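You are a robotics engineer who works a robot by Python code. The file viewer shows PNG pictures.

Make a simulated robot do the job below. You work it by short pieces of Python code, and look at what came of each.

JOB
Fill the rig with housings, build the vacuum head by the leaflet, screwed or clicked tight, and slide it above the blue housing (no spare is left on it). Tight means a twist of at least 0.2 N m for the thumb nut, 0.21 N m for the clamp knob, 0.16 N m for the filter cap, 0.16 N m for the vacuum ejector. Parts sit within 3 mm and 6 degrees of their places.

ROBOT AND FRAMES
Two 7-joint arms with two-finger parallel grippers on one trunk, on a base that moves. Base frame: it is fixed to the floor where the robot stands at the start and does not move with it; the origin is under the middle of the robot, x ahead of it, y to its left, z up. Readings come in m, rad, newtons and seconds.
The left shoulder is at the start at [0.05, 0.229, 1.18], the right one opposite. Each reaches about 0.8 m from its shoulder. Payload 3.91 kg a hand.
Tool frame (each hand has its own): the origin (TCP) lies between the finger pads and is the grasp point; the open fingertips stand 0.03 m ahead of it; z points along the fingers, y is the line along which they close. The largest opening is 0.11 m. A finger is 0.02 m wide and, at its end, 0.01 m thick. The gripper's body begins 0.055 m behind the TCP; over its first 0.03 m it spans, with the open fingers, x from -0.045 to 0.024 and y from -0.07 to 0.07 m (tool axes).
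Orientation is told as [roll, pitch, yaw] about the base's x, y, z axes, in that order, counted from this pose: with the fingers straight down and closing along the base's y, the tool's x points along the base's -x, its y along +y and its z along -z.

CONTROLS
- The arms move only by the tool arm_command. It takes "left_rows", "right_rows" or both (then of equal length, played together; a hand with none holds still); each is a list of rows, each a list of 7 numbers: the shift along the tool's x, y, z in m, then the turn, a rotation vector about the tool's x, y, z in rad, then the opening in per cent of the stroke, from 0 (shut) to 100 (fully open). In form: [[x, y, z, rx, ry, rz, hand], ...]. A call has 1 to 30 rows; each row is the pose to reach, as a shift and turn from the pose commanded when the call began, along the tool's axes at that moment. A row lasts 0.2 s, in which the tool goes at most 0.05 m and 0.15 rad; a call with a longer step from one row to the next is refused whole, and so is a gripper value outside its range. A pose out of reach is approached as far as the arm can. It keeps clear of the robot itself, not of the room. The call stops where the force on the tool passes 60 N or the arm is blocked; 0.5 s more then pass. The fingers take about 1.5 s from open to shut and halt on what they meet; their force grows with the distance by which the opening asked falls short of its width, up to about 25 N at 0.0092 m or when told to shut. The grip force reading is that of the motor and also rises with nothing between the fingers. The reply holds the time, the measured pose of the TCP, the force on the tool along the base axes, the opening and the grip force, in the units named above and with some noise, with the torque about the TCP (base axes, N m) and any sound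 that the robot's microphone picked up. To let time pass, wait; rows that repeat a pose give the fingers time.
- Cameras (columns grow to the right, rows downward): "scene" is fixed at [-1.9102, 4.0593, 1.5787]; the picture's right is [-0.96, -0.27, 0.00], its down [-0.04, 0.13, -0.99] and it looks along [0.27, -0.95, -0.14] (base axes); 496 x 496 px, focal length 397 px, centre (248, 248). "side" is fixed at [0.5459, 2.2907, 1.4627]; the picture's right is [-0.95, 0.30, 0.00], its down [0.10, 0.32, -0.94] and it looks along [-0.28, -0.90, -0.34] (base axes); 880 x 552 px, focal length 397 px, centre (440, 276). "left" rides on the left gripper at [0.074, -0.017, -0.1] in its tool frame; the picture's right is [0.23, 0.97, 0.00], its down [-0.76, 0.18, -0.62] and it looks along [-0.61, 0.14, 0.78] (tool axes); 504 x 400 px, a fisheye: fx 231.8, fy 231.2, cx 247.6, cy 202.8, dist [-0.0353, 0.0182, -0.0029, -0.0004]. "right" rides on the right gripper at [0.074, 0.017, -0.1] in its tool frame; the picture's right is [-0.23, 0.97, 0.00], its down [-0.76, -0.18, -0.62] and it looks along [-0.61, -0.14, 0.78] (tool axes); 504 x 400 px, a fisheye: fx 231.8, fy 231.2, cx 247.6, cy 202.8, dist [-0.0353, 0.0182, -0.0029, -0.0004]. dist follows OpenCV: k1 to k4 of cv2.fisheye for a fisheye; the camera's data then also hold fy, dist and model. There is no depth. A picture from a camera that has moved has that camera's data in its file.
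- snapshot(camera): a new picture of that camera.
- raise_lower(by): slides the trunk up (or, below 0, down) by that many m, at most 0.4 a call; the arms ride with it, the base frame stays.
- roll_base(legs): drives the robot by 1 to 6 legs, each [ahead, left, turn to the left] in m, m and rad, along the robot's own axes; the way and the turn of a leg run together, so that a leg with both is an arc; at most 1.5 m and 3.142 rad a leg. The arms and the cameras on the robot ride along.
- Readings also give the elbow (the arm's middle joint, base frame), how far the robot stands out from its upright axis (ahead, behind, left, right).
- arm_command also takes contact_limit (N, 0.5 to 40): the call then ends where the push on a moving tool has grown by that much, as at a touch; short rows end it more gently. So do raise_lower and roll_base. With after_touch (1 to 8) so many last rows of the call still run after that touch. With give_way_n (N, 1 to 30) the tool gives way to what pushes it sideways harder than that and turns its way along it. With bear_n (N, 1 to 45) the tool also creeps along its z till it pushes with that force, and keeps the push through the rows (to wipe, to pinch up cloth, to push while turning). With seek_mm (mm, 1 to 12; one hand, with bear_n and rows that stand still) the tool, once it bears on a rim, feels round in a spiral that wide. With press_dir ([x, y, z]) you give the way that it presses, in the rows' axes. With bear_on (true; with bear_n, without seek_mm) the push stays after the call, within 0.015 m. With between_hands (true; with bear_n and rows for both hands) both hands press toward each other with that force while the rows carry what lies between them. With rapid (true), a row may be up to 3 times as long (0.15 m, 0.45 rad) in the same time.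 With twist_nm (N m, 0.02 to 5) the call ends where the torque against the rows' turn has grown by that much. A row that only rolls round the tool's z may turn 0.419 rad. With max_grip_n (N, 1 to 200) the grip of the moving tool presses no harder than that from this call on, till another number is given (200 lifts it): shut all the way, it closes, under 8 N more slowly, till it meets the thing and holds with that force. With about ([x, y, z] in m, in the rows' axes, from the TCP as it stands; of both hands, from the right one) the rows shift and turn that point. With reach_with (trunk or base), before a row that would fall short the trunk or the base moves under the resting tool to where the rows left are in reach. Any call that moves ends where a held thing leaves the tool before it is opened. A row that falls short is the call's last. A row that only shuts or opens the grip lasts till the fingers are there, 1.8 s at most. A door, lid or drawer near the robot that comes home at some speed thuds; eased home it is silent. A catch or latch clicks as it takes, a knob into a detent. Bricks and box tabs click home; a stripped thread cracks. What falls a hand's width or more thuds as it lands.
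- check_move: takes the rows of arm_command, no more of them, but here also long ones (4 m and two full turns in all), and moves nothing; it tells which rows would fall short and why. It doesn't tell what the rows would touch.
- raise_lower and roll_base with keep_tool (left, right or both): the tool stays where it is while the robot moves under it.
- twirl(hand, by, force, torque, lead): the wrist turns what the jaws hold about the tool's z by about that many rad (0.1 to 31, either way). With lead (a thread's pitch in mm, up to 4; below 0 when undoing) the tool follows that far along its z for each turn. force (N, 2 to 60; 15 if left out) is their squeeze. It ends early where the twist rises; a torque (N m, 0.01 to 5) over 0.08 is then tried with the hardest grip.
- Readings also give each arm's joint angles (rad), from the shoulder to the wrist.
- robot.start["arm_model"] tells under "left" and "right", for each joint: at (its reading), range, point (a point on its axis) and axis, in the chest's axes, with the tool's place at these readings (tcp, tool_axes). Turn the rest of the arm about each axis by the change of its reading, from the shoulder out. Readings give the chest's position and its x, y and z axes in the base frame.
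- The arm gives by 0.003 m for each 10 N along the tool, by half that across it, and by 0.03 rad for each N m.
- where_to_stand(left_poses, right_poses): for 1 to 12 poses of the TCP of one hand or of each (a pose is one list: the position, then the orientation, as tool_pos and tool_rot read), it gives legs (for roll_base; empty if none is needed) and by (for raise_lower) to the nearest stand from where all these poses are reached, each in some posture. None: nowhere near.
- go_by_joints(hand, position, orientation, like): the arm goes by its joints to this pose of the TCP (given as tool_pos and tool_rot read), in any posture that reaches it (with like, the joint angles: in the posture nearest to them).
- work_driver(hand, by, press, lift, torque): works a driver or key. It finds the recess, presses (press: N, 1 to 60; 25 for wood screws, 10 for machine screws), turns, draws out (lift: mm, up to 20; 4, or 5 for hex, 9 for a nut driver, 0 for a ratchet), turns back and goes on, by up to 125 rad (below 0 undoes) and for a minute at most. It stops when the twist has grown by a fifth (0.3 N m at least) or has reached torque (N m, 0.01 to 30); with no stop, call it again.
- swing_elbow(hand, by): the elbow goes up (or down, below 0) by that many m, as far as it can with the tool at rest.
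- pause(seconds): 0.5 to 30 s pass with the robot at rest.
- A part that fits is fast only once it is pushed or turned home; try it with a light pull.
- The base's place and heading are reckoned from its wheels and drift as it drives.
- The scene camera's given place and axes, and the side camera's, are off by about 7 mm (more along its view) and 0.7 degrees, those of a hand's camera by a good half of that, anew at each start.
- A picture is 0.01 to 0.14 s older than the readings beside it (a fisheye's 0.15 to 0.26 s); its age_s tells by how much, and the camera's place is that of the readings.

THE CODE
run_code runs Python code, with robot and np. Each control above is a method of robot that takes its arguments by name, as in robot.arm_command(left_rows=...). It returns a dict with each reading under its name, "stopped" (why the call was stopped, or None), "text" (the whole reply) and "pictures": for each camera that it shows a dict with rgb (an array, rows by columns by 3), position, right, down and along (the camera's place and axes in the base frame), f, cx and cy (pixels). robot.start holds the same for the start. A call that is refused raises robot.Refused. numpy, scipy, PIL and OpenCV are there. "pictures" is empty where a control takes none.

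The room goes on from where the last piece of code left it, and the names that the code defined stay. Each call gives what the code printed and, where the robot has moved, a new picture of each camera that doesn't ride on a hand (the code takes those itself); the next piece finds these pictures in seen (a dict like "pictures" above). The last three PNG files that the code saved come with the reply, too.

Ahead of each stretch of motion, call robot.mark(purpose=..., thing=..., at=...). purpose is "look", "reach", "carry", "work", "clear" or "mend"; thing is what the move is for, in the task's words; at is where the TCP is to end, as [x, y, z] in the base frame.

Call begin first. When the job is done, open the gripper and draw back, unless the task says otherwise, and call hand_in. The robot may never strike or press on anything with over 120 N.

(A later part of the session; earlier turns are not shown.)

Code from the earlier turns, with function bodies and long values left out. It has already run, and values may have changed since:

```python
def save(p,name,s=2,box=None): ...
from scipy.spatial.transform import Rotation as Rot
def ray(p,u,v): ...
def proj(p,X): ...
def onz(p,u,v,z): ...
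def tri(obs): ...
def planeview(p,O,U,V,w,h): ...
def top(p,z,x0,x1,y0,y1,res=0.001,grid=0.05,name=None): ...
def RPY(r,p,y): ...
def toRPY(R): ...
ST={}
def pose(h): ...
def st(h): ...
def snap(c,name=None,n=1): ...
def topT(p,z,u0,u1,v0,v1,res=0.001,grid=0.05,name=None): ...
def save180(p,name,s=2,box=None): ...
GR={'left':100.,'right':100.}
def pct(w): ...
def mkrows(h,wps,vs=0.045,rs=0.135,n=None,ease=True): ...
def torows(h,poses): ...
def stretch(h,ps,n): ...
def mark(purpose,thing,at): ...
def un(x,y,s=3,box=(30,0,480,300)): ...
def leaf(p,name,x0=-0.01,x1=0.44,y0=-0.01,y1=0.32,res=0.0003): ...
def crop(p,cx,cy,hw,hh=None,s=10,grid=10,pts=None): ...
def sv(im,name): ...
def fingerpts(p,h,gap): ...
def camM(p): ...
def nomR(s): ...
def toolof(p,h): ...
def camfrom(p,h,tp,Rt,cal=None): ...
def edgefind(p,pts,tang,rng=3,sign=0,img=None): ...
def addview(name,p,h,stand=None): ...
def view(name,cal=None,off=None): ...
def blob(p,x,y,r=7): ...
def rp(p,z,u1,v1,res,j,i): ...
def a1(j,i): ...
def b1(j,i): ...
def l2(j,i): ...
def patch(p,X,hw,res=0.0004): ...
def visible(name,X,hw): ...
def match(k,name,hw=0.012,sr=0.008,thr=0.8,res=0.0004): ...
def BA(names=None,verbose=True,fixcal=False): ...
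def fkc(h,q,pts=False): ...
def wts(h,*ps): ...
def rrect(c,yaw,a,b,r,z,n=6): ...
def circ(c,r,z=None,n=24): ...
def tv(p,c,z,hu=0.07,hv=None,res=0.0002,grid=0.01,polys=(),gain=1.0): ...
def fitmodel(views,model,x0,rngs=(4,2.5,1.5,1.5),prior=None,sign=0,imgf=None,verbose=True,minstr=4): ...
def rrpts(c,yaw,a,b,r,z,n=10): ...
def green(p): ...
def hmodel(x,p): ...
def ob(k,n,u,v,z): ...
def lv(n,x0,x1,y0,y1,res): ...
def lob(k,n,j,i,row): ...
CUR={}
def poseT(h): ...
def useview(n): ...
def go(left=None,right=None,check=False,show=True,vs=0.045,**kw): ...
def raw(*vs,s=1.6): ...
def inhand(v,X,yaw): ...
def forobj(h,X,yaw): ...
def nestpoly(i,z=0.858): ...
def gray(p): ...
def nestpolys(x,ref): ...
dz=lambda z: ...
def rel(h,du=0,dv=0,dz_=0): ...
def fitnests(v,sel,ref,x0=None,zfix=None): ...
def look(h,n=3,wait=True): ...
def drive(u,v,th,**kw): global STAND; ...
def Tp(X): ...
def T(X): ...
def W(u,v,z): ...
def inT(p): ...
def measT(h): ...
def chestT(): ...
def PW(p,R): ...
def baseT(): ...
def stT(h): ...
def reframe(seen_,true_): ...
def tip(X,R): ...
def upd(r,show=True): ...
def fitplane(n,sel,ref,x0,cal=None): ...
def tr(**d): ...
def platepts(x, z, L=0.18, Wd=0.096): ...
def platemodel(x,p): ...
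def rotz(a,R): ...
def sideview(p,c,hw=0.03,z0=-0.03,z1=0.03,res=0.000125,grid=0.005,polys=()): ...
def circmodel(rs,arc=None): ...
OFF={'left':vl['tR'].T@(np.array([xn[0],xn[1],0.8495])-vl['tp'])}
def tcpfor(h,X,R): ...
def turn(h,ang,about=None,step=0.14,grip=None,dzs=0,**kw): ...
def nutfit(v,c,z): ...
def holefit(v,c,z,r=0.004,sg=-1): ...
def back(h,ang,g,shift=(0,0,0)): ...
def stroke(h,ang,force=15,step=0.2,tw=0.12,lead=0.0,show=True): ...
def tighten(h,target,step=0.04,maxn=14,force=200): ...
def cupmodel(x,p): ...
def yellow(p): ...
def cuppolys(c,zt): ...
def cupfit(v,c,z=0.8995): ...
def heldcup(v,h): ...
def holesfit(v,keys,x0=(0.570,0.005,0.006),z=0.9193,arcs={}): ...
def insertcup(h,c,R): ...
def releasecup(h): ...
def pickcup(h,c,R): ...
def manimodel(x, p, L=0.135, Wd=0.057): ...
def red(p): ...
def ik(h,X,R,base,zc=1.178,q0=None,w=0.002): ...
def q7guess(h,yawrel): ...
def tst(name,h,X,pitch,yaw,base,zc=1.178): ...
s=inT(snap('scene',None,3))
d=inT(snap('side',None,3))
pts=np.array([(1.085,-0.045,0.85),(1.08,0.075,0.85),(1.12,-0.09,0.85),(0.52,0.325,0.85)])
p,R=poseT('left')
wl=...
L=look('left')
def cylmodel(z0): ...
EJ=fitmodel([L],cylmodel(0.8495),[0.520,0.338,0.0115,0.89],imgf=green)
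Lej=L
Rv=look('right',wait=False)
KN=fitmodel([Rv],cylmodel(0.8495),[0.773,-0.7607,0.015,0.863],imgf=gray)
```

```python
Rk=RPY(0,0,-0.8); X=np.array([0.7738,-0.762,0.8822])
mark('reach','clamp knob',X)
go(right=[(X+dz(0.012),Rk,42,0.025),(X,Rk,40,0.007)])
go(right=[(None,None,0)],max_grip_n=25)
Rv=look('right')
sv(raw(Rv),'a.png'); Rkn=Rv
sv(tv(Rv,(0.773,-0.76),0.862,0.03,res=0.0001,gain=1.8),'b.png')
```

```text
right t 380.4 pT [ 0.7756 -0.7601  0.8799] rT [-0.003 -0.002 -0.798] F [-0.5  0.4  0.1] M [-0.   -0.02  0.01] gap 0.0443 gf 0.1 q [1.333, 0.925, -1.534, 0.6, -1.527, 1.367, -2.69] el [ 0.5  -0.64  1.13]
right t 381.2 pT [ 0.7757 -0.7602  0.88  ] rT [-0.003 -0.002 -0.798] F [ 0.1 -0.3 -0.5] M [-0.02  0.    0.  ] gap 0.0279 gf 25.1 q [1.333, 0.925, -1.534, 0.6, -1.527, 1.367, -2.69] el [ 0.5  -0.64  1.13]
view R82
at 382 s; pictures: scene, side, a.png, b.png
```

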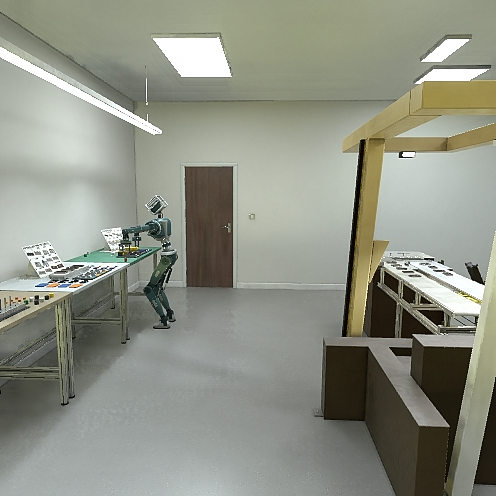

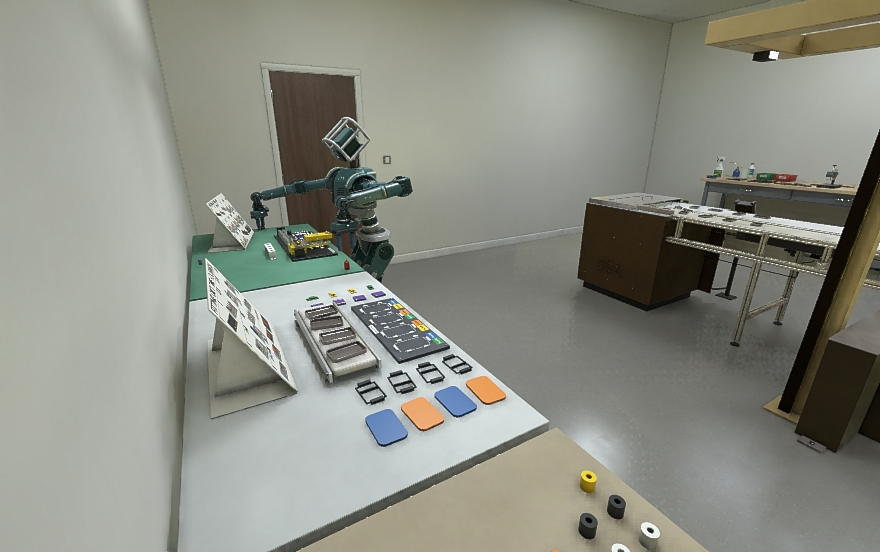

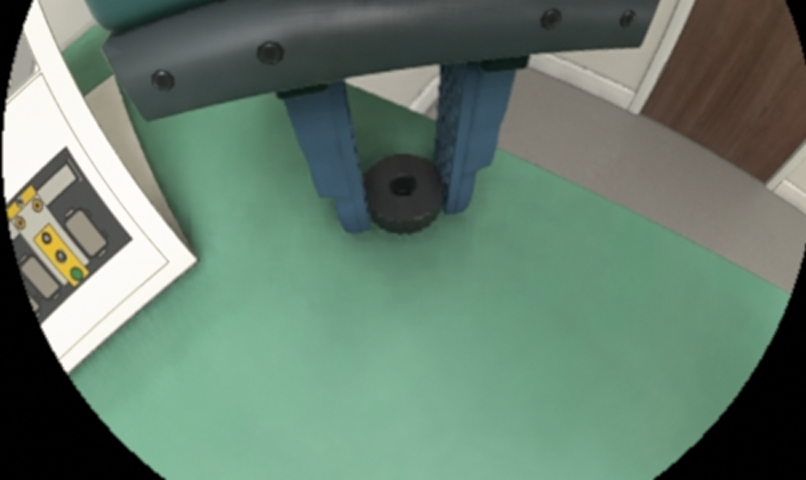

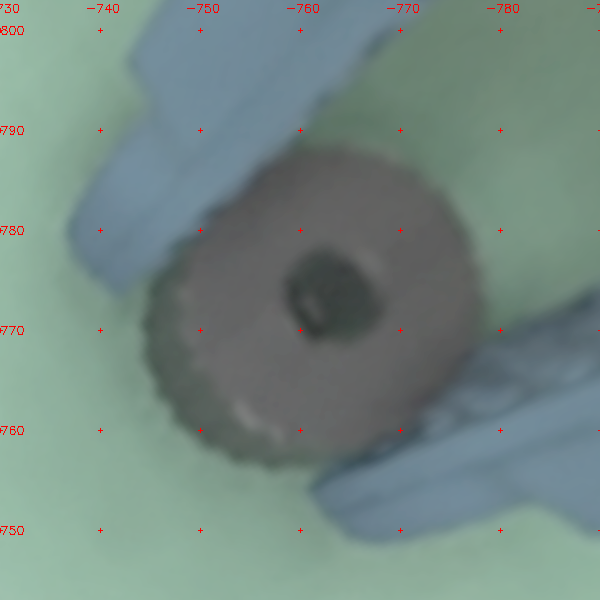

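```python
print(Rv['tp'],toRPY(Rv['tR']),measT('right')[0],CUR.get('right'))
print(Lej['tp'],measT('left')[0])
KN=fitmodel([Rv],cylmodel(0.8495),[0.773,-0.7625,0.015,0.862],imgf=gray)
h=holefit(Rv,(0.7735,-0.7635),0.862,0.0042,sg=1)
print(Rv['tR'].T@(np.r_[KN[:2],0.8495]-Rv['tp']),Rv['tR'].T@(np.r_[h[:2],0.862]-Rv['tp']))
```

```text
[ 0.7733 -0.7623  0.8816] [-0.0015 -0.0009 -0.796 ] [ 0.7756 -0.7601  0.88  ] (array([ 0.7733, -0.7623,  0.8816]), array([[-0.6996,  0.7145, -0.0005],
       [ 0.7145,  0.6996, -0.0017],
       [-0.0009, -0.0015, -1.    ]]))
[0.5139 0.3296 0.9751] [0.5141 0.3284 0.9755]
fit [ 0.7741 -0.7647  0.0156  0.8593] med res 0.27 52
fit [ 0.7733 -0.763   0.862   1.0953] med res 0.42 40
[-0.0023 -0.001   0.0321] [-0.0005 -0.0005  0.0196]
at 382 s; pictures: none, as the robot has not moved
```

```python
OFF['right']=np.array([-0.001,0,0.0315])
p,R=poseT('right'); Rk=RPY(0,0,-0.7)
H=np.array([0.5685+0.009,0.005-0.008,1.021])
wr=[(p+dz(0.025),Rk,0,0.025),(np.array([0.75,-0.72,0.97]),Rk,0),(np.array([0.64,-0.35,1.04]),Rk,0),(H+np.array([0.008,-0.04,0.01]),Rk,0),(H,Rk,0,0.022)]
go(right=wr,check=True)
mark('carry','clamp knob',H)
go(right=wr)
Rv=look('right')
sv(raw(Rv),'a.png')
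sv(tv(Rv,(0.5685,0.005),0.953,0.04,res=0.00012,polys=[circ((0.5685,0.005),0.003,0.970),circ((0.5685,0.005),0.005,0.953)]),'b.png')
```

```text
21 rows: every row is in reach
right t 386.4 pT [ 0.5821 -0.0009  1.0204] rT [ 0.002 -0.001 -0.706] F [-0.4 -0.1 -0.3] M [-0.01  0.02  0.01] gap 0.0279 gf 24.9 q [1.66, -0.29, -1.532, 1.426, -1.491, 1.595, -0.728] el [ 0.6 -0.3  1.2]
view R83
at 387 s; pictures: scene, side, a.png, b.png
```

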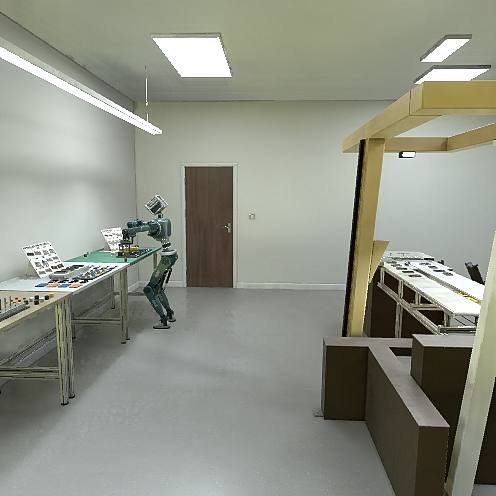

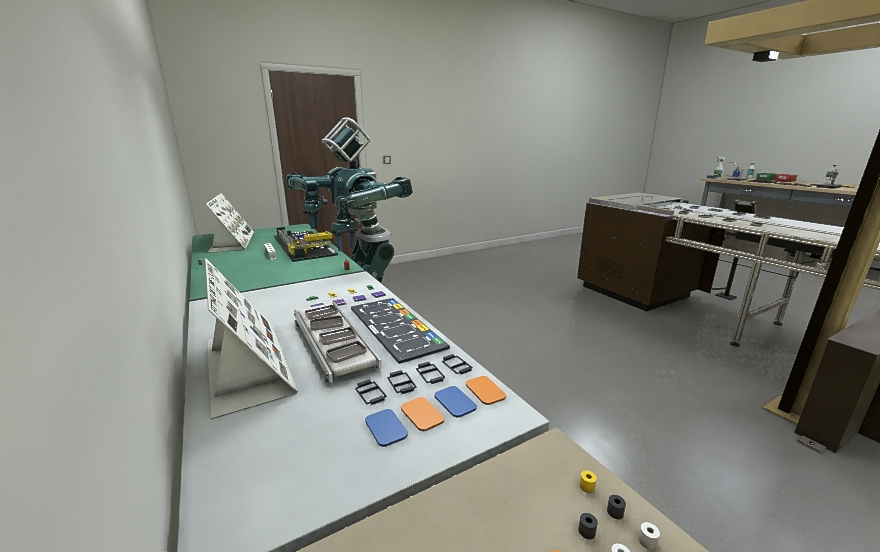

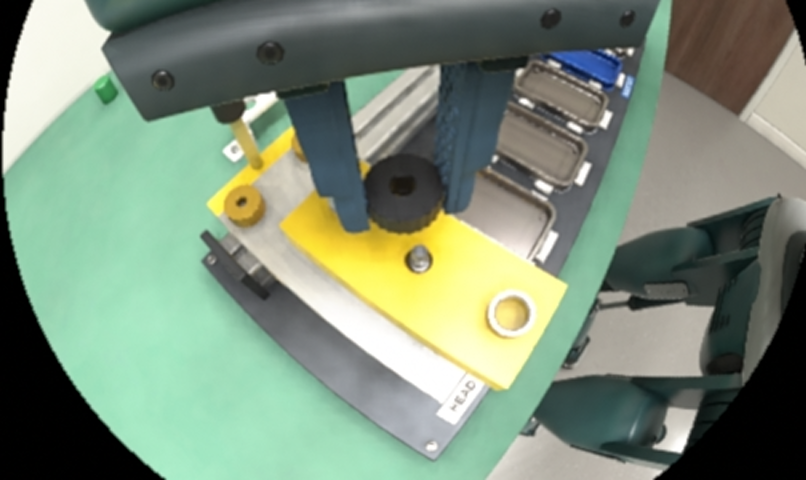

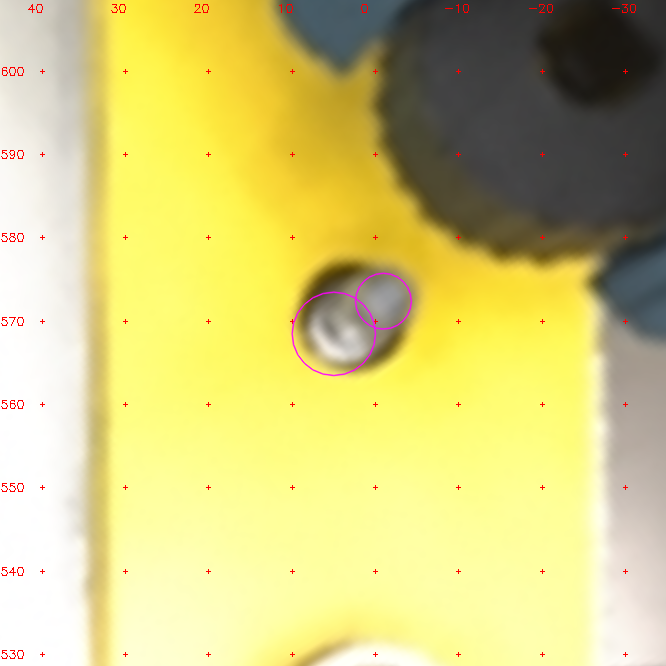

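```python
L79=view('L79')
print(Rv['tp'],toRPY(Rv['tR']),Rv['position'],L79['position'])
a=tv(L79,(0.5685,0.005),0.953,0.02,res=0.00006,grid=0.005); b=tv(Rv,(0.5685,0.005),0.953,0.02,res=0.00006,grid=0.005)
sv(np.hstack([a,b]),'a.png')
sv(np.hstack([sideview(L79,(0.570,0.005,0.96),0.02,-0.02,0.02,0.00006),sideview(Rv,(0.5705,0.0025,0.96),0.02,-0.02,0.02,0.00006)]),'b.png')
```

```text
[ 0.5819 -0.0012  1.0211] [ 0.0023 -0.0008 -0.706 ] [0.5346 0.0564 1.1169] [0.6432 0.0215 1.071 ]
at 387 s; pictures: a.png, b.png
```

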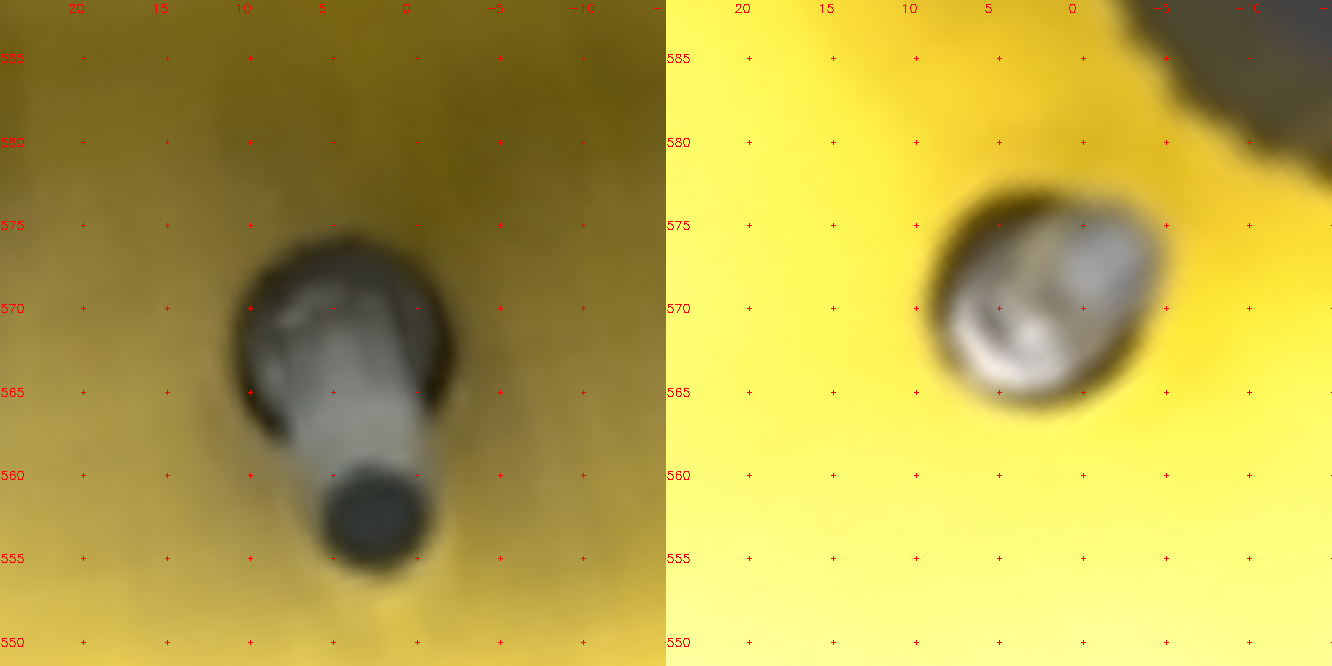

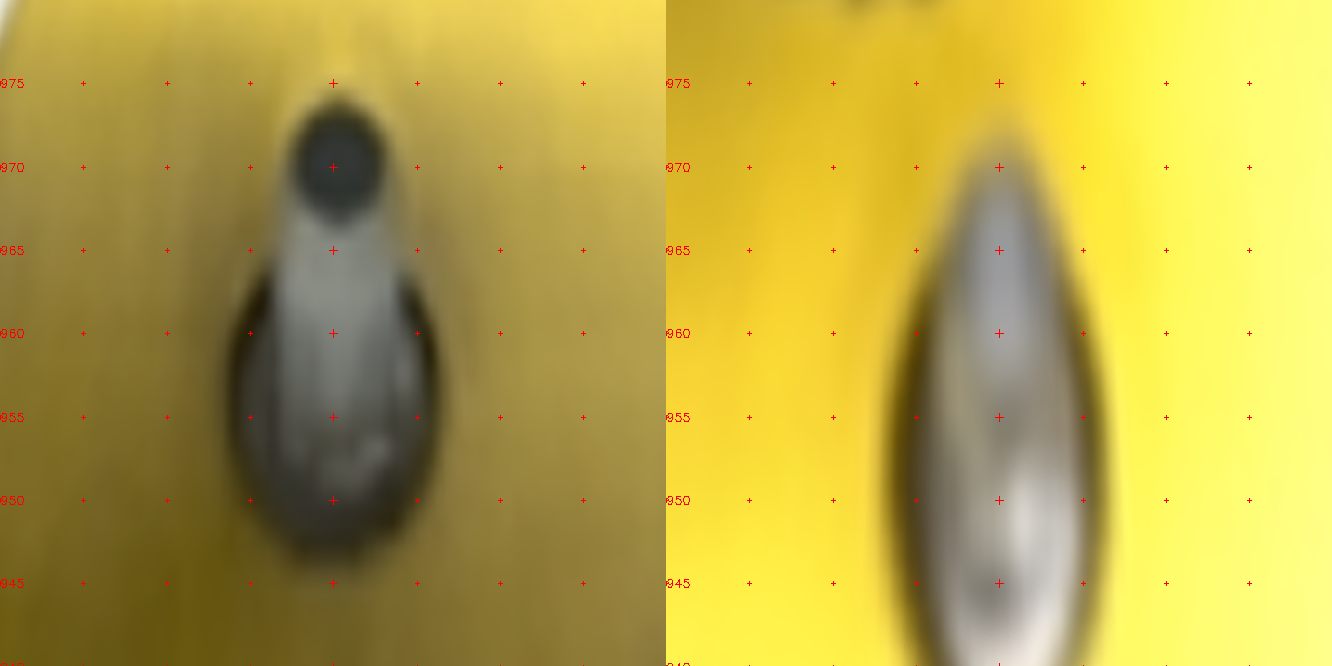

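```python
P=np.array([0.5699,0.003,0.0]); Rk=RPY(0,0,-0.7)
mark('carry','clamp knob',tcpfor('right',P+dz(0.961),Rk))
go(right=[(tcpfor('right',P+dz(0.980),Rk),Rk,0,0.012),(tcpfor('right',P+dz(0.972),Rk),Rk,0,0.006)])
r=go(right=[(tcpfor('right',P+dz(0.955),Rk),Rk,0,0.002)],contact_limit=4)
Rv=look('right',wait=False); print(Rv['tp'],Rv['tp']+Rv['tR']@OFF['right'])
sv(raw(Rv),'a.png')
```

```text
right t 388.1 pT [0.5684 0.0036 1.0037] rT [ 0.003 -0.001 -0.698] F [ 0.1  0.1 -0.6] M [-0.01  0.03 -0.01] gap 0.0279 gf 24.5 q [1.634, -0.305, -1.564, 1.456, -1.511, 1.566, -0.695] el [ 0.6  -0.3   1.19]
STOPPED: stopped in row 5 (right hand): the force on the tool changed by as much as was asked; the commanded pose now lies on the row's line, as far along as the tool got
right t 389.6 pT [0.5677 0.0038 0.9998] rT [ 0.003 -0.001 -0.698] F [ 1.  -0.   0.4] M [ 0.01 -0.02  0.02] gap 0.0279 gf 25.2 q [1.627, -0.305, -1.571, 1.456, -1.517, 1.559, -0.695] el [ 0.6  -0.29  1.19]
view R84
[0.5671 0.0022 0.9994] [0.5679 0.0016 0.9679]
at 390 s; pictures: scene, side, a.png
```

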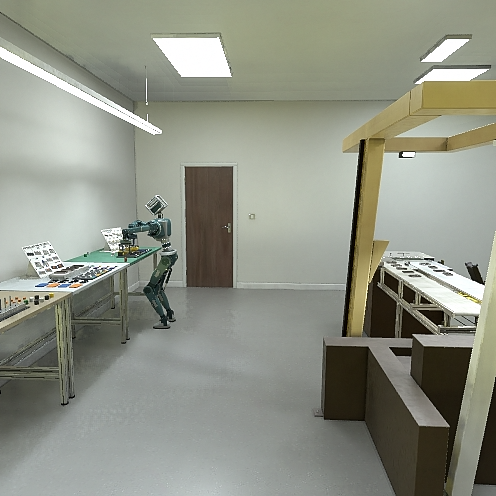

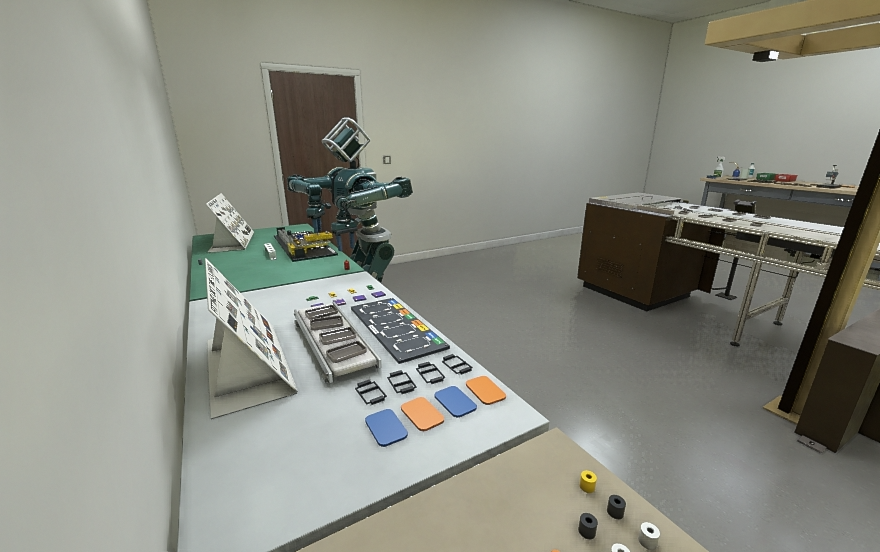

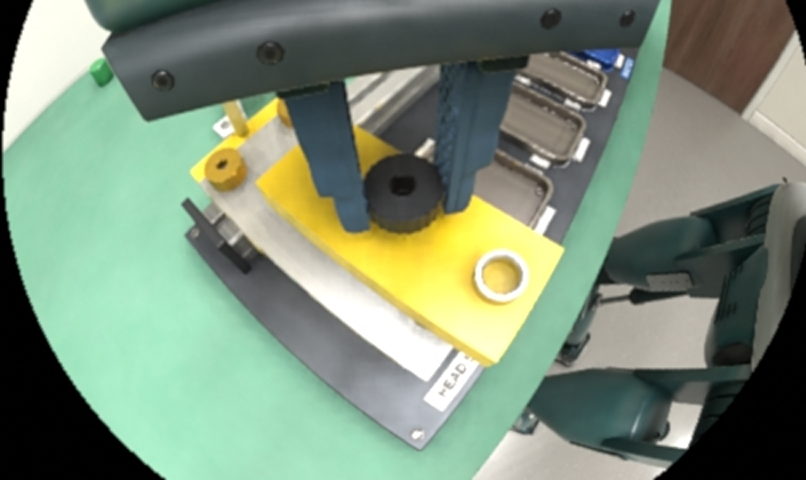

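```python
R83=view('R83'); R84=view('R84')
def blue(p): return p['rgb'][...,2].astype(float)
def ringfit(v,c,z=0.962): return fitmodel([v],circmodel([0.0075]),[c[0],c[1],z,1],prior=[1,1,1e-5,.1],rngs=(3,2,1.5),imgf=blue,sign=1)
a=tv(R83,(0.535,0.003),0.954,0.045,0.04,res=0.00013); b=tv(R84,(0.535,0.003),0.954,0.045,0.04,res=0.00013)
sv(np.hstack([a,b]),'a.png')
def mani2(x,p):
    # u,v,yaw,z ; ring end towards -u
    Rz=Rot.from_euler('z',x[2]).as_matrix();Ps=[];Ts=[]
    s=np.linspace(-.063,-.03,10); Ps.append(np.c_[s,0*s-x[4]/2,0*s]);Ts.append(np.c_[0*s+1,0*s,0*s])
    s=np.linspace(-.05,.05,20); Ps.append(np.c_[s,0*s+x[4]/2,0*s-0.0215]);Ts.append(np.c_[0*s-1,0*s,0*s])
    s=np.linspace(-.024,.024,14); Ps.append(np.c_[0*s-0.0675,s,0*s]);Ts.append(np.c_[0*s,0*s-1,0*s])
    return np.vstack(Ps)@Rz.T+[x[0],x[1],x[3]],np.vstack(Ts)@Rz.T
for v in(R83,R84):
    m=fitmodel([v],mani2,[0.569,0.003,0,0.954,0.057],prior=[1,1,1,1e-5,.002],imgf=yellow)
    k=fitmodel([v],circmodel([0.0042]),[*(v['tp']+v['tR']@np.array([-0.0005,0,0.0196])),1],prior=[1,1,1e-5,.05],rngs=(3,2,1.5),imgf=gray,sign=1)
    print(v['tR'].T@(k[:3]-v['tp']))
```

```text
fit [0.5695 0.0027 0.0033 0.954  0.0576] med res 0.09 49
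fit [ 0.5825 -0.002   1.0015  1.1427] med res 0.27 40
[-0.001  -0.0003  0.0196]
fit [0.568  0.0018 0.0027 0.954  0.0585] med res 0.06 49
fit [0.5675 0.0014 0.9798 1.117 ] med res 0.23 40
[-0.0008 -0.0004  0.0196]
at 390 s; pictures: a.png
```

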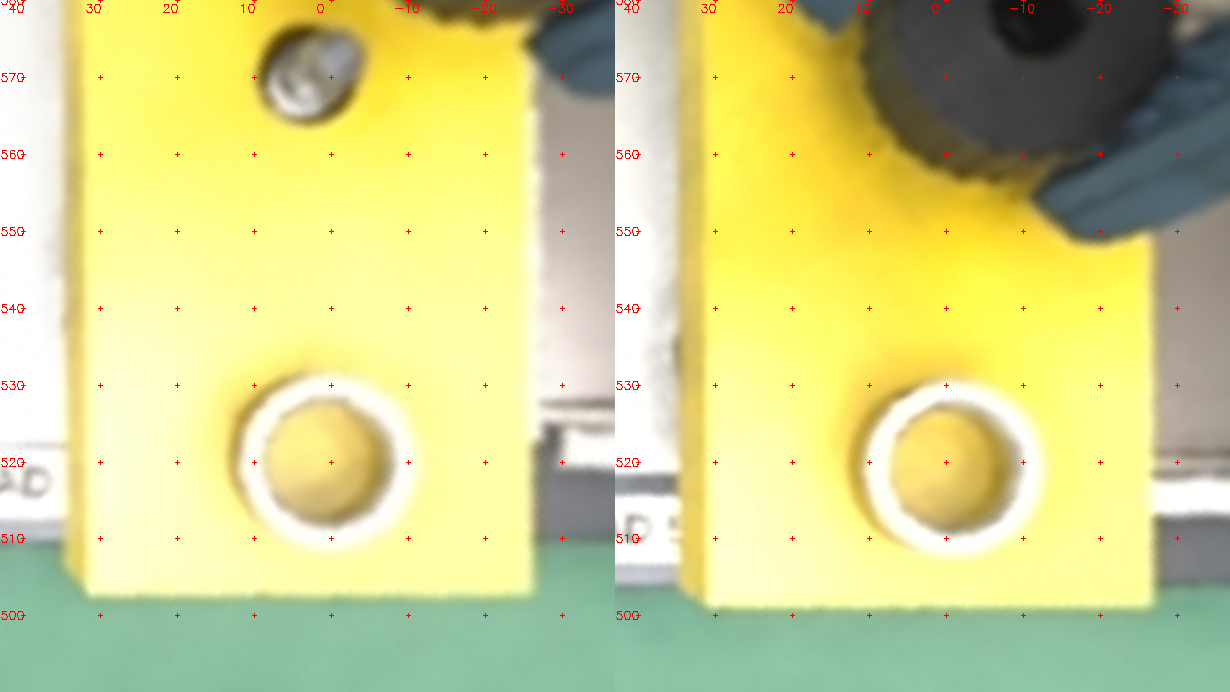

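```python
mark('work','clamp knob',rel('right',0,0,-0.005))
r=upd(robot.arm_command(right_rows=[[0,0,0,0,0,0,0]]*3,bear_n=6,seek_mm=3)); CUR.pop('right',None)
print(r['text'][:200]); print([l for l in r['text'].split('\n') if 'seek' in l or 'sank' in l or 'felt' in l or 'touch' in l or 'sound' in l])
stT('right')
Rv=look('right',wait=False); print(Rv['tp'],Rv['tp']+Rv['tR']@OFF['right'])
m=fitmodel([Rv],mani2,[0.569,0.003,0,0.954,0.057],prior=[1,1,1,1e-5,.002],imgf=yellow)
sv(raw(Rv),'a.png')
```

```text
STOPPED: stopped in row 3 (right hand): it sank and bears again, or is held from two sides; the commanded pose is now the measured one
the right tool went since the first touch: [0.0018, 0.0005, -0.0086]
t: 393.8
left_tool_pos: [0.4272, 0.4322, 0.9756]
left_tool_rot: [-0.003, 0.002, -1.079]
left_ft_force: [0.5, -0.1, -0.7]
left_mean force: [-0.21, -0.03, 0.0]
left_moment: [0.01, 0.0, -0.02]
left_finge
['the right tool went since the first touch: [0.0018, 0.0005, -0.0086]']
right t 393.8 pT [0.5701 0.0027 0.9901] rT [-0.004 -0.001 -0.698] F [-0.3 -0.1 -0.5] M [ 0.01 -0.   -0.01] gap 0.0279 gf 25.0 q [1.613, -0.309, -1.59, 1.445, -1.525, 1.548, -0.703] el [ 0.6  -0.29  1.19]
view R85
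[0.5699 0.0022 0.9901] [0.5707 0.0015 0.9586]
fit [0.5691 0.002  0.0016 0.954  0.0582] med res 0.11 49
at 394 s; pictures: scene, side, a.png
```

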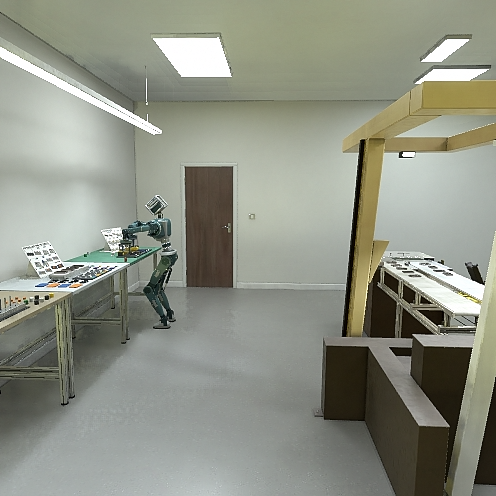

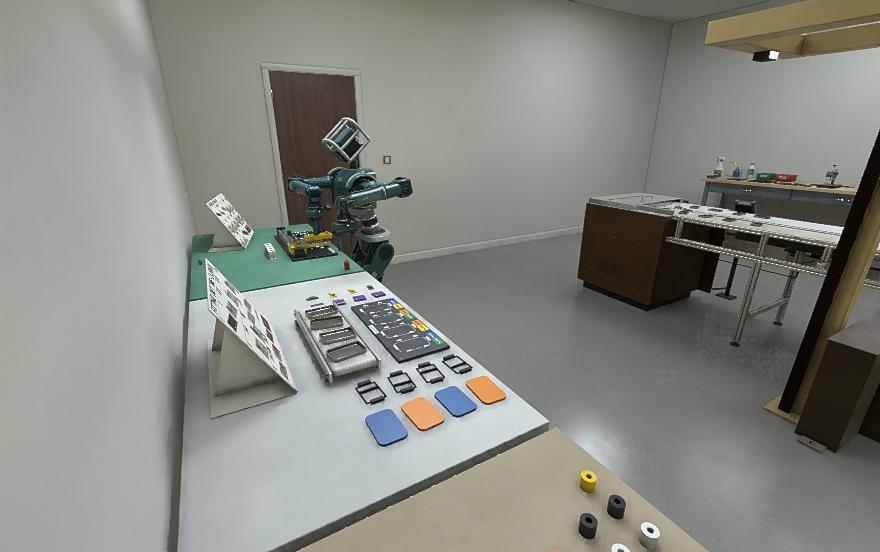

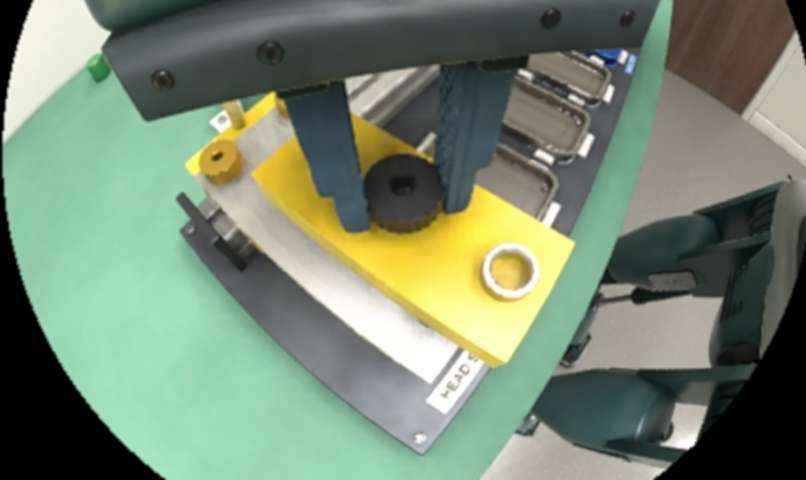

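```python
mark('work','clamp knob',rel('right',0,0,-0.004))
r=turn('right',3.4,about=(-0.0005,0,0.03),step=0.2,bear_n=3,twist_nm=0.15)
Rv=look('right'); print(Rv['tp'],Rv['tp']+Rv['tR']@OFF['right'])
sv(raw(Rv),'a.png')
```

```text
right t 397.6 pT [0.5683 0.0054 0.9896] rT [ 0.002 -0.008  2.192] F [-4.7  3.8  1.3] M [ 0.19 -0.14  0.04] gap 0.0279 gf 24.7 q [1.693, -0.311, -1.656, 1.449, -1.435, 1.457, 2.686] el [ 0.6  -0.29  1.21]
view R86
[0.567  0.0049 0.9906] [0.5662 0.0058 0.9591]
at 398 s; pictures: scene, side, a.png
```

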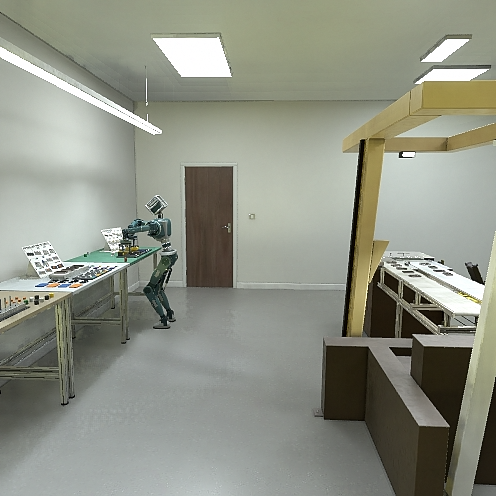

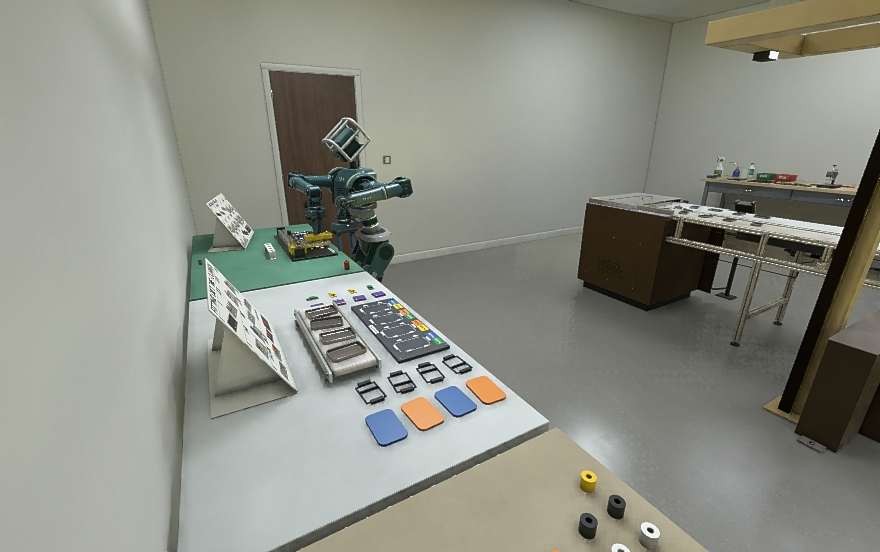

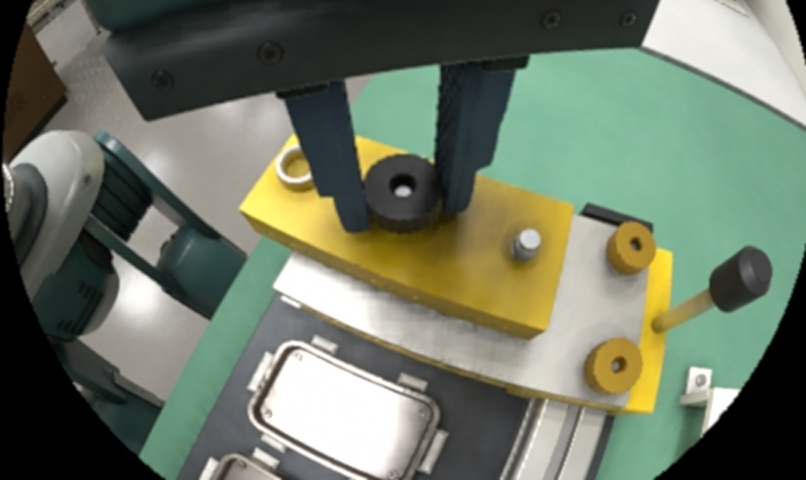

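```python
def back2(h,ang,g,target=None):
    """open, then turn back by ang while drifting to target (measured coords)"""
    upd(robot.arm_command(**{h+'_rows':[[0,0,0,0,0,0,g]]})); GR[h]=g; CUR.pop(h,None)
    p,R=measT(h); sh=np.zeros(3) if target is None else R.T@(np.array(target)-p)
    n=int(np.ceil(abs(ang)/0.4)); rows=[]
    if np.linalg.norm(sh)>0: rows.append([*map(float,sh),0,0,-0.1*np.sign(ang),g])
    rows+=[[*map(float,sh),0,0,-ang*i/n,g] for i in range(1,n+1)]
    upd(robot.arm_command(**{h+'_rows':rows})); print('open at',p,'shift',sh,'now',measT(h)[0],'yaw %.2f'%toRPY(measT(h)[1])[2])
back2('right',3.4,pct(0.039),(0.5692,0.004,0.9885))
r,d=stroke('right',3.4,force=15,step=0.25,tw=0.12,lead=0.0012)
```

```text
open at [0.5694 0.0053 0.9891] shift [0.0009 0.0009 0.0006] now [0.5713 0.0012 0.9887] yaw -0.69
stroke t 405.5 turned 3.40 p [0.5692 0.0036 0.9872] F0 [-0.4  1.2  1.1] F [-3.5  3.5 -0.5] Mz 0.05 gap 0.028 elz 1.2078
at 406 s; pictures: scene, side
```

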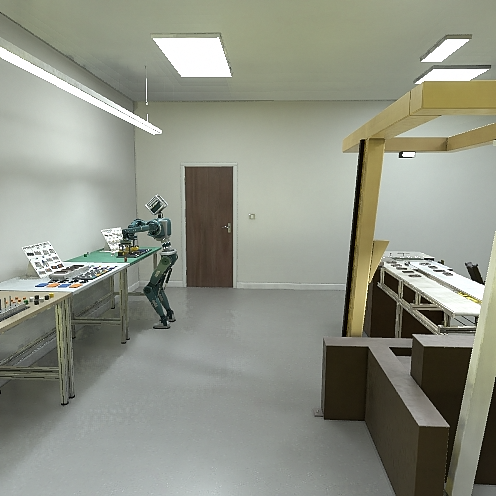

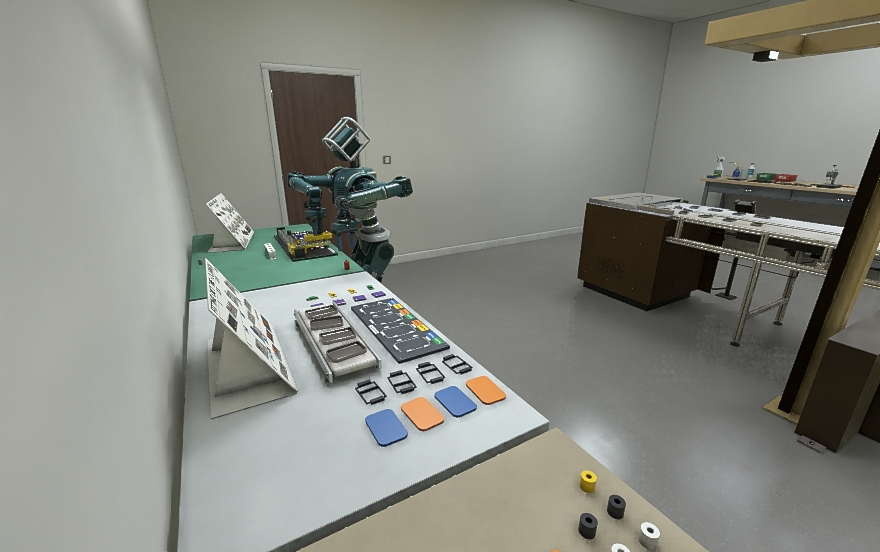

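```python
sh=(-0.0022,0,0)
for i in range(5):
    back('right',3.4,pct(0.039),sh); p0=measT('right')[0]; print('start',p0)
    r,d=stroke('right',3.4,force=15,step=0.25,tw=0.12,lead=0.0012 if p0[2]>0.9868 else 0)
    if r['stopped'] or d<3.2: break
    F=measT('right')[1].T@T(ST['right_ft_force'])
    sh=(float(np.clip(F[0]*0.0003,-.001,.001)),float(np.clip(F[1]*0.0003,-.001,.001)),0) if np.hypot(F[0],F[1])>2.5 else (0,0,0)
Rv=look('right'); sv(raw(Rv),'a.png')
```

```text
start [0.5706 0.0039 0.987 ]
stroke t 412.7 turned 3.41 p [0.5686 0.0062 0.9872] F0 [ 0.1 -0.2  1.2] F [-3.4  2.5  0.9] Mz 0.05 gap 0.0292 elz 1.2089
start [0.5692 0.0036 0.9858]
stroke t 421.1 turned 3.40 p [0.5692 0.0041 0.9867] F0 [-0.4 -0.1 -0.7] F [-0.2 -0.6  0.5] Mz 0.0 gap 0.0285 elz 1.2077
start [0.5696 0.0038 0.9876]
stroke t 428.6 turned 3.40 p [0.5698 0.0037 0.9868] F0 [ 0.2  0.4 -0.6] F [0.2 0.3 0.5] Mz -0.01 gap 0.0289 elz 1.2044
start [0.5697 0.0034 0.9869]
STOPPED: stopped in row 10 (right hand): the torque grew by the amount asked; the commanded pose is now the measured one
stroke t 434.9 turned 2.17 p [0.57   0.004  0.9865] F0 [-0.9  0.2  0.1] F [1.4 1.8 0.9] Mz -0.08 gap 0.0287 elz 1.196
view R87
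at 435 s; pictures: scene, side, a.png
```

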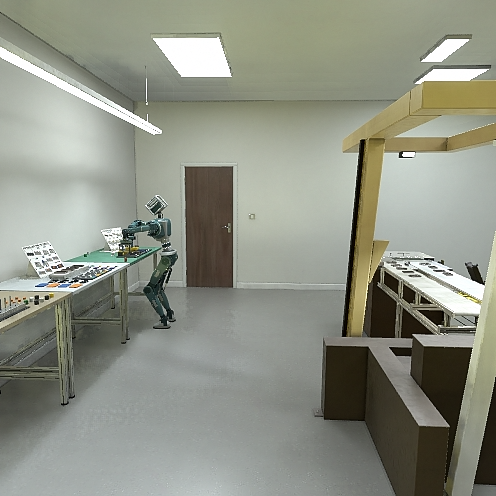

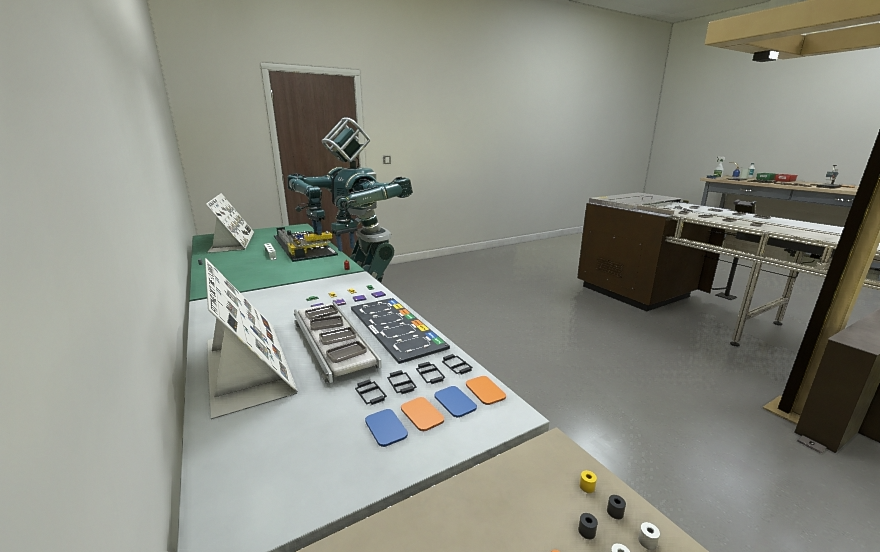

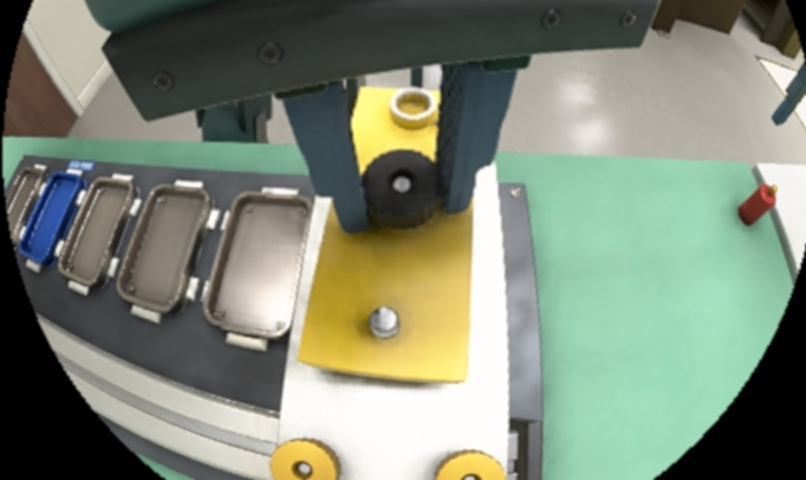

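```python
tighten('right',0.28,step=0.05,maxn=16)
```

```text
[(np.float64(0.034), 0.17), (np.float64(0.091), 0.2), (np.float64(0.137), 0.22), (np.float64(0.189), 0.27), (np.float64(0.239), 0.27), (np.float64(0.281), 0.3)]
right t 439.5 pT [0.5698 0.0039 0.9865] rT [0.    0.002 3.138] F [ 2.9 -0.1 -0.2] M [-0.02  0.    0.3 ] gap 0.0285 gf 23.9 q [1.667, -0.312, -1.644, 1.45, -1.47, 1.48, 1.747] el [ 0.6 -0.3  1.2]
at 439 s; pictures: scene, side
```

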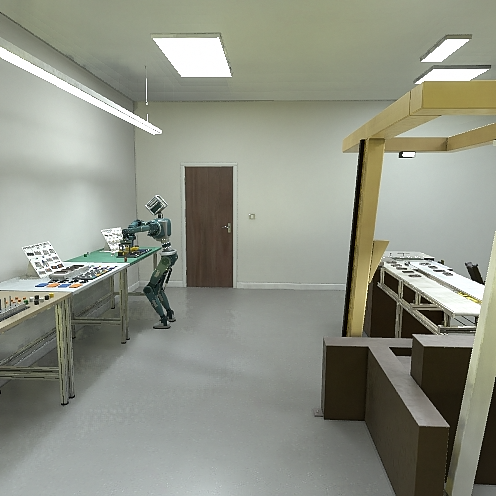

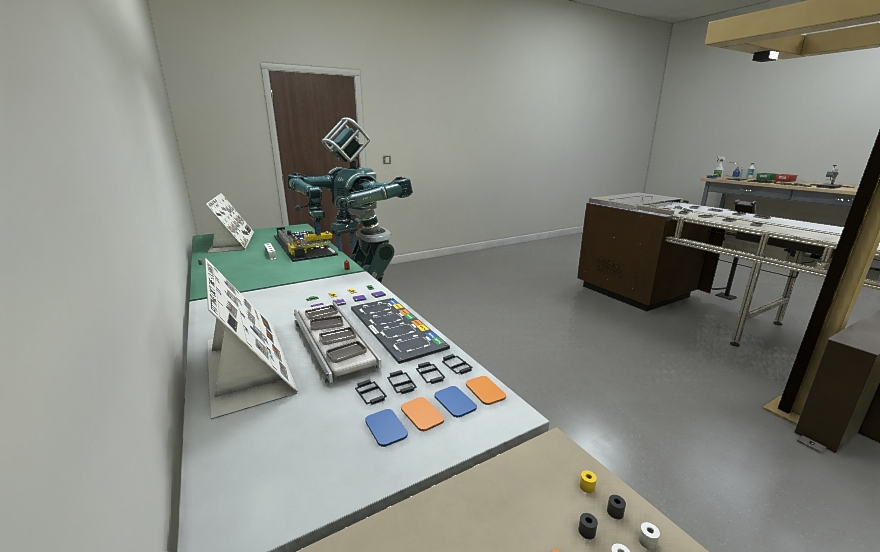

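```python
p,R=measT('right')
mark('clear','clamp knob',(0.75,-0.12,1.07))
upd(robot.arm_command(right_rows=[[0,0,0,0,0,0,38]])); GR['right']=38; CUR.pop('right',None)
p,R=measT('right')
wr=[(p+dz(0.035),R,38,0.02),(np.array([0.59,-0.02,1.06]),RPY(0,0,-2.6),38),(np.array([0.68,-0.09,1.07]),RPY(0,0,-1.4),38),(np.array([0.75,-0.12,1.07]),RPY(0,-0.05,-0.2),38)]
go(right=wr,check=True)
go(right=wr)
useview('L80')
Re=RPY(0,0,-1.3); X=np.array([0.521,0.3373,0.894])
mark('reach','vacuum ejector',X)
go(left=[(X+dz(0.04),Re,42,0.025),(X,Re,38,0.014)])
L=look('left')
EJ=fitmodel([L],cylmodel(0.8495),[0.521,0.3373,0.012,0.885],imgf=green)
print(L['tp'],L['tR'].T@(np.r_[EJ[:2],0.8495]-L['tp']))
sv(raw(L),'a.png')
sv(tv(L,(0.52,0.335),0.87,0.03,res=0.0001,polys=[circ(EJ,EJ[2],0.8495),circ(EJ,EJ[2],EJ[3])]),'b.png')
```

```text
25 rows: every row is in reach
right t 445.5 pT [ 0.7515 -0.1199  1.0723] rT [-0.002 -0.051 -0.197] F [ 0.1  0.2 -0.3] M [-0.02  0.    0.01] gap 0.0423 gf 0.0 q [1.7, 0.002, -1.47, 1.211, -1.536, 1.703, -1.742] el [ 0.62 -0.39  1.22]
left t 447.0 pT [0.5225 0.3356 0.8956] rT [ 0.003 -0.001 -1.297] F [-0.   0.4 -0.1] M [0.02 0.02 0.02] gap 0.0464 gf 0.1 q [1.119, 1.895, -1.55, 2.014, 1.524, -1.136, -1.154] el [0.25 0.35 1.21]
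view L88
fit [0.5217 0.3359 0.0119 0.8873] med res 0.14 53
[0.5211 0.3345 0.8956] [0.0013 0.0009 0.0461]
at 447 s; pictures: scene, side, a.png, b.png
```

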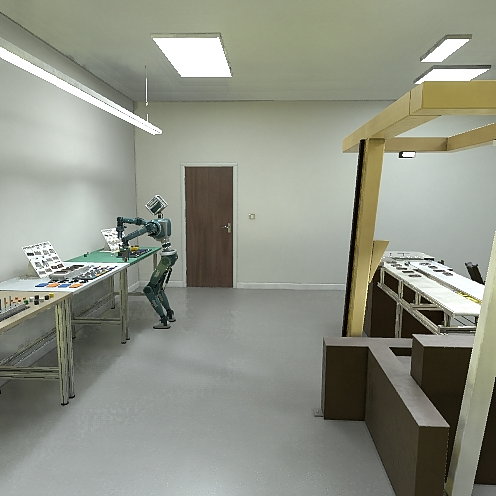

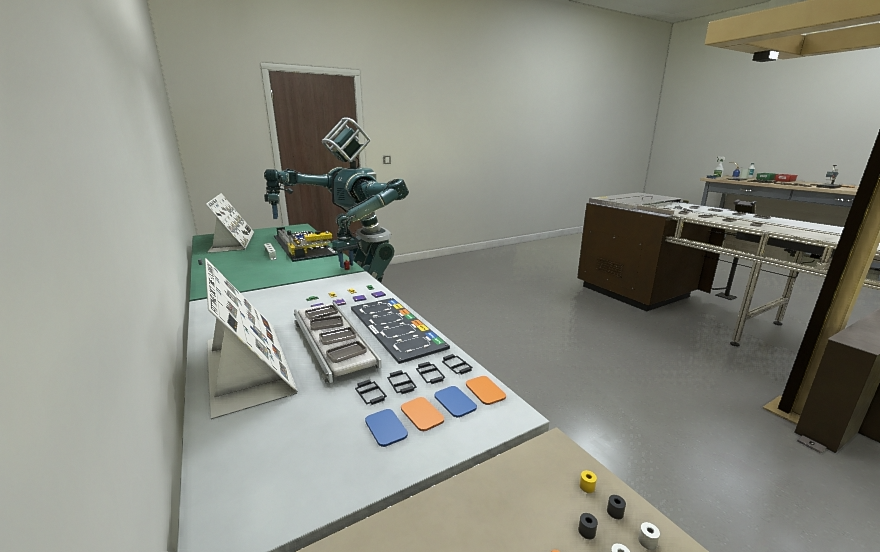

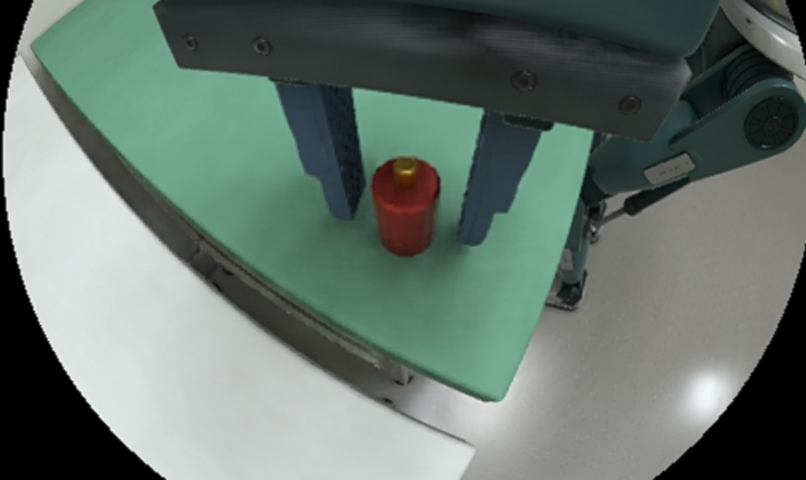

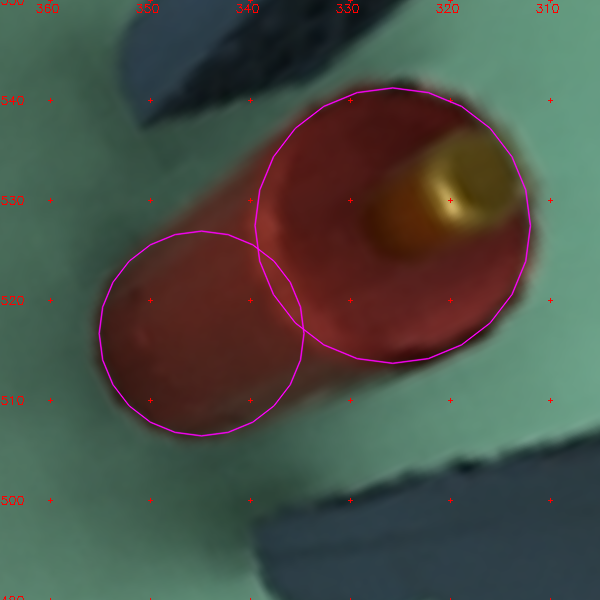

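```python
p,R=poseT('left')
go(left=[(p+R@np.array([0.001,0.0007,0]),R,33)],show=False)
go(left=[(None,None,0)],max_grip_n=20)
L=look('left',wait=False); Lgrip=L
EJ=fitmodel([L],cylmodel(0.8495),[0.5217,0.336,0.012,0.8875],imgf=green)
OFF['left']=L['tR'].T@(np.r_[EJ[:2],0.8495]-L['tp']); print(L['tp'],OFF['left'])
mark('carry','vacuum ejector',(0.53,0.28,1.04))
go(left=[(rel('left',0,0,0.03),None,0,0.03),(np.array([0.53,0.28,1.04]),RPY(0,0,-1.0),0)])
Rv=look('right',wait=False)
sv(raw(L,Rv),'a.png')
sv(tv(Rv,(1.08,-0.01),0.85,0.11,0.15,res=0.0003,grid=0.02),'b.png')
```

```text
left t 449.0 pT [0.5221 0.3356 0.8946] rT [ 0.003 -0.001 -1.297] F [-0.4  0.2 -1.2] M [ 0.05  0.01 -0.02] gap 0.0235 gf 17.8 q [1.119, 1.894, -1.548, 2.007, 1.525, -1.138, -1.157] el [0.25 0.35 1.21]
view L89
fit [0.5232 0.3378 0.0118 0.8874] med res 0.21 54
[0.5232 0.3368 0.8951] [0.001  0.0001 0.0456]
left t 450.4 pT [0.5282 0.282  1.0378] rT [-0.006 -0.001 -1.004] F [-0.2 -0.8 -1. ] M [ 0.04 -0.03 -0.01] gap 0.0235 gf 17.5 q [1.232, 1.927, -1.112, 2.182, 1.751, -1.621, -0.705] el [0.23 0.35 1.21]
view R90
at 450 s; pictures: scene, side, a.png, b.png
```

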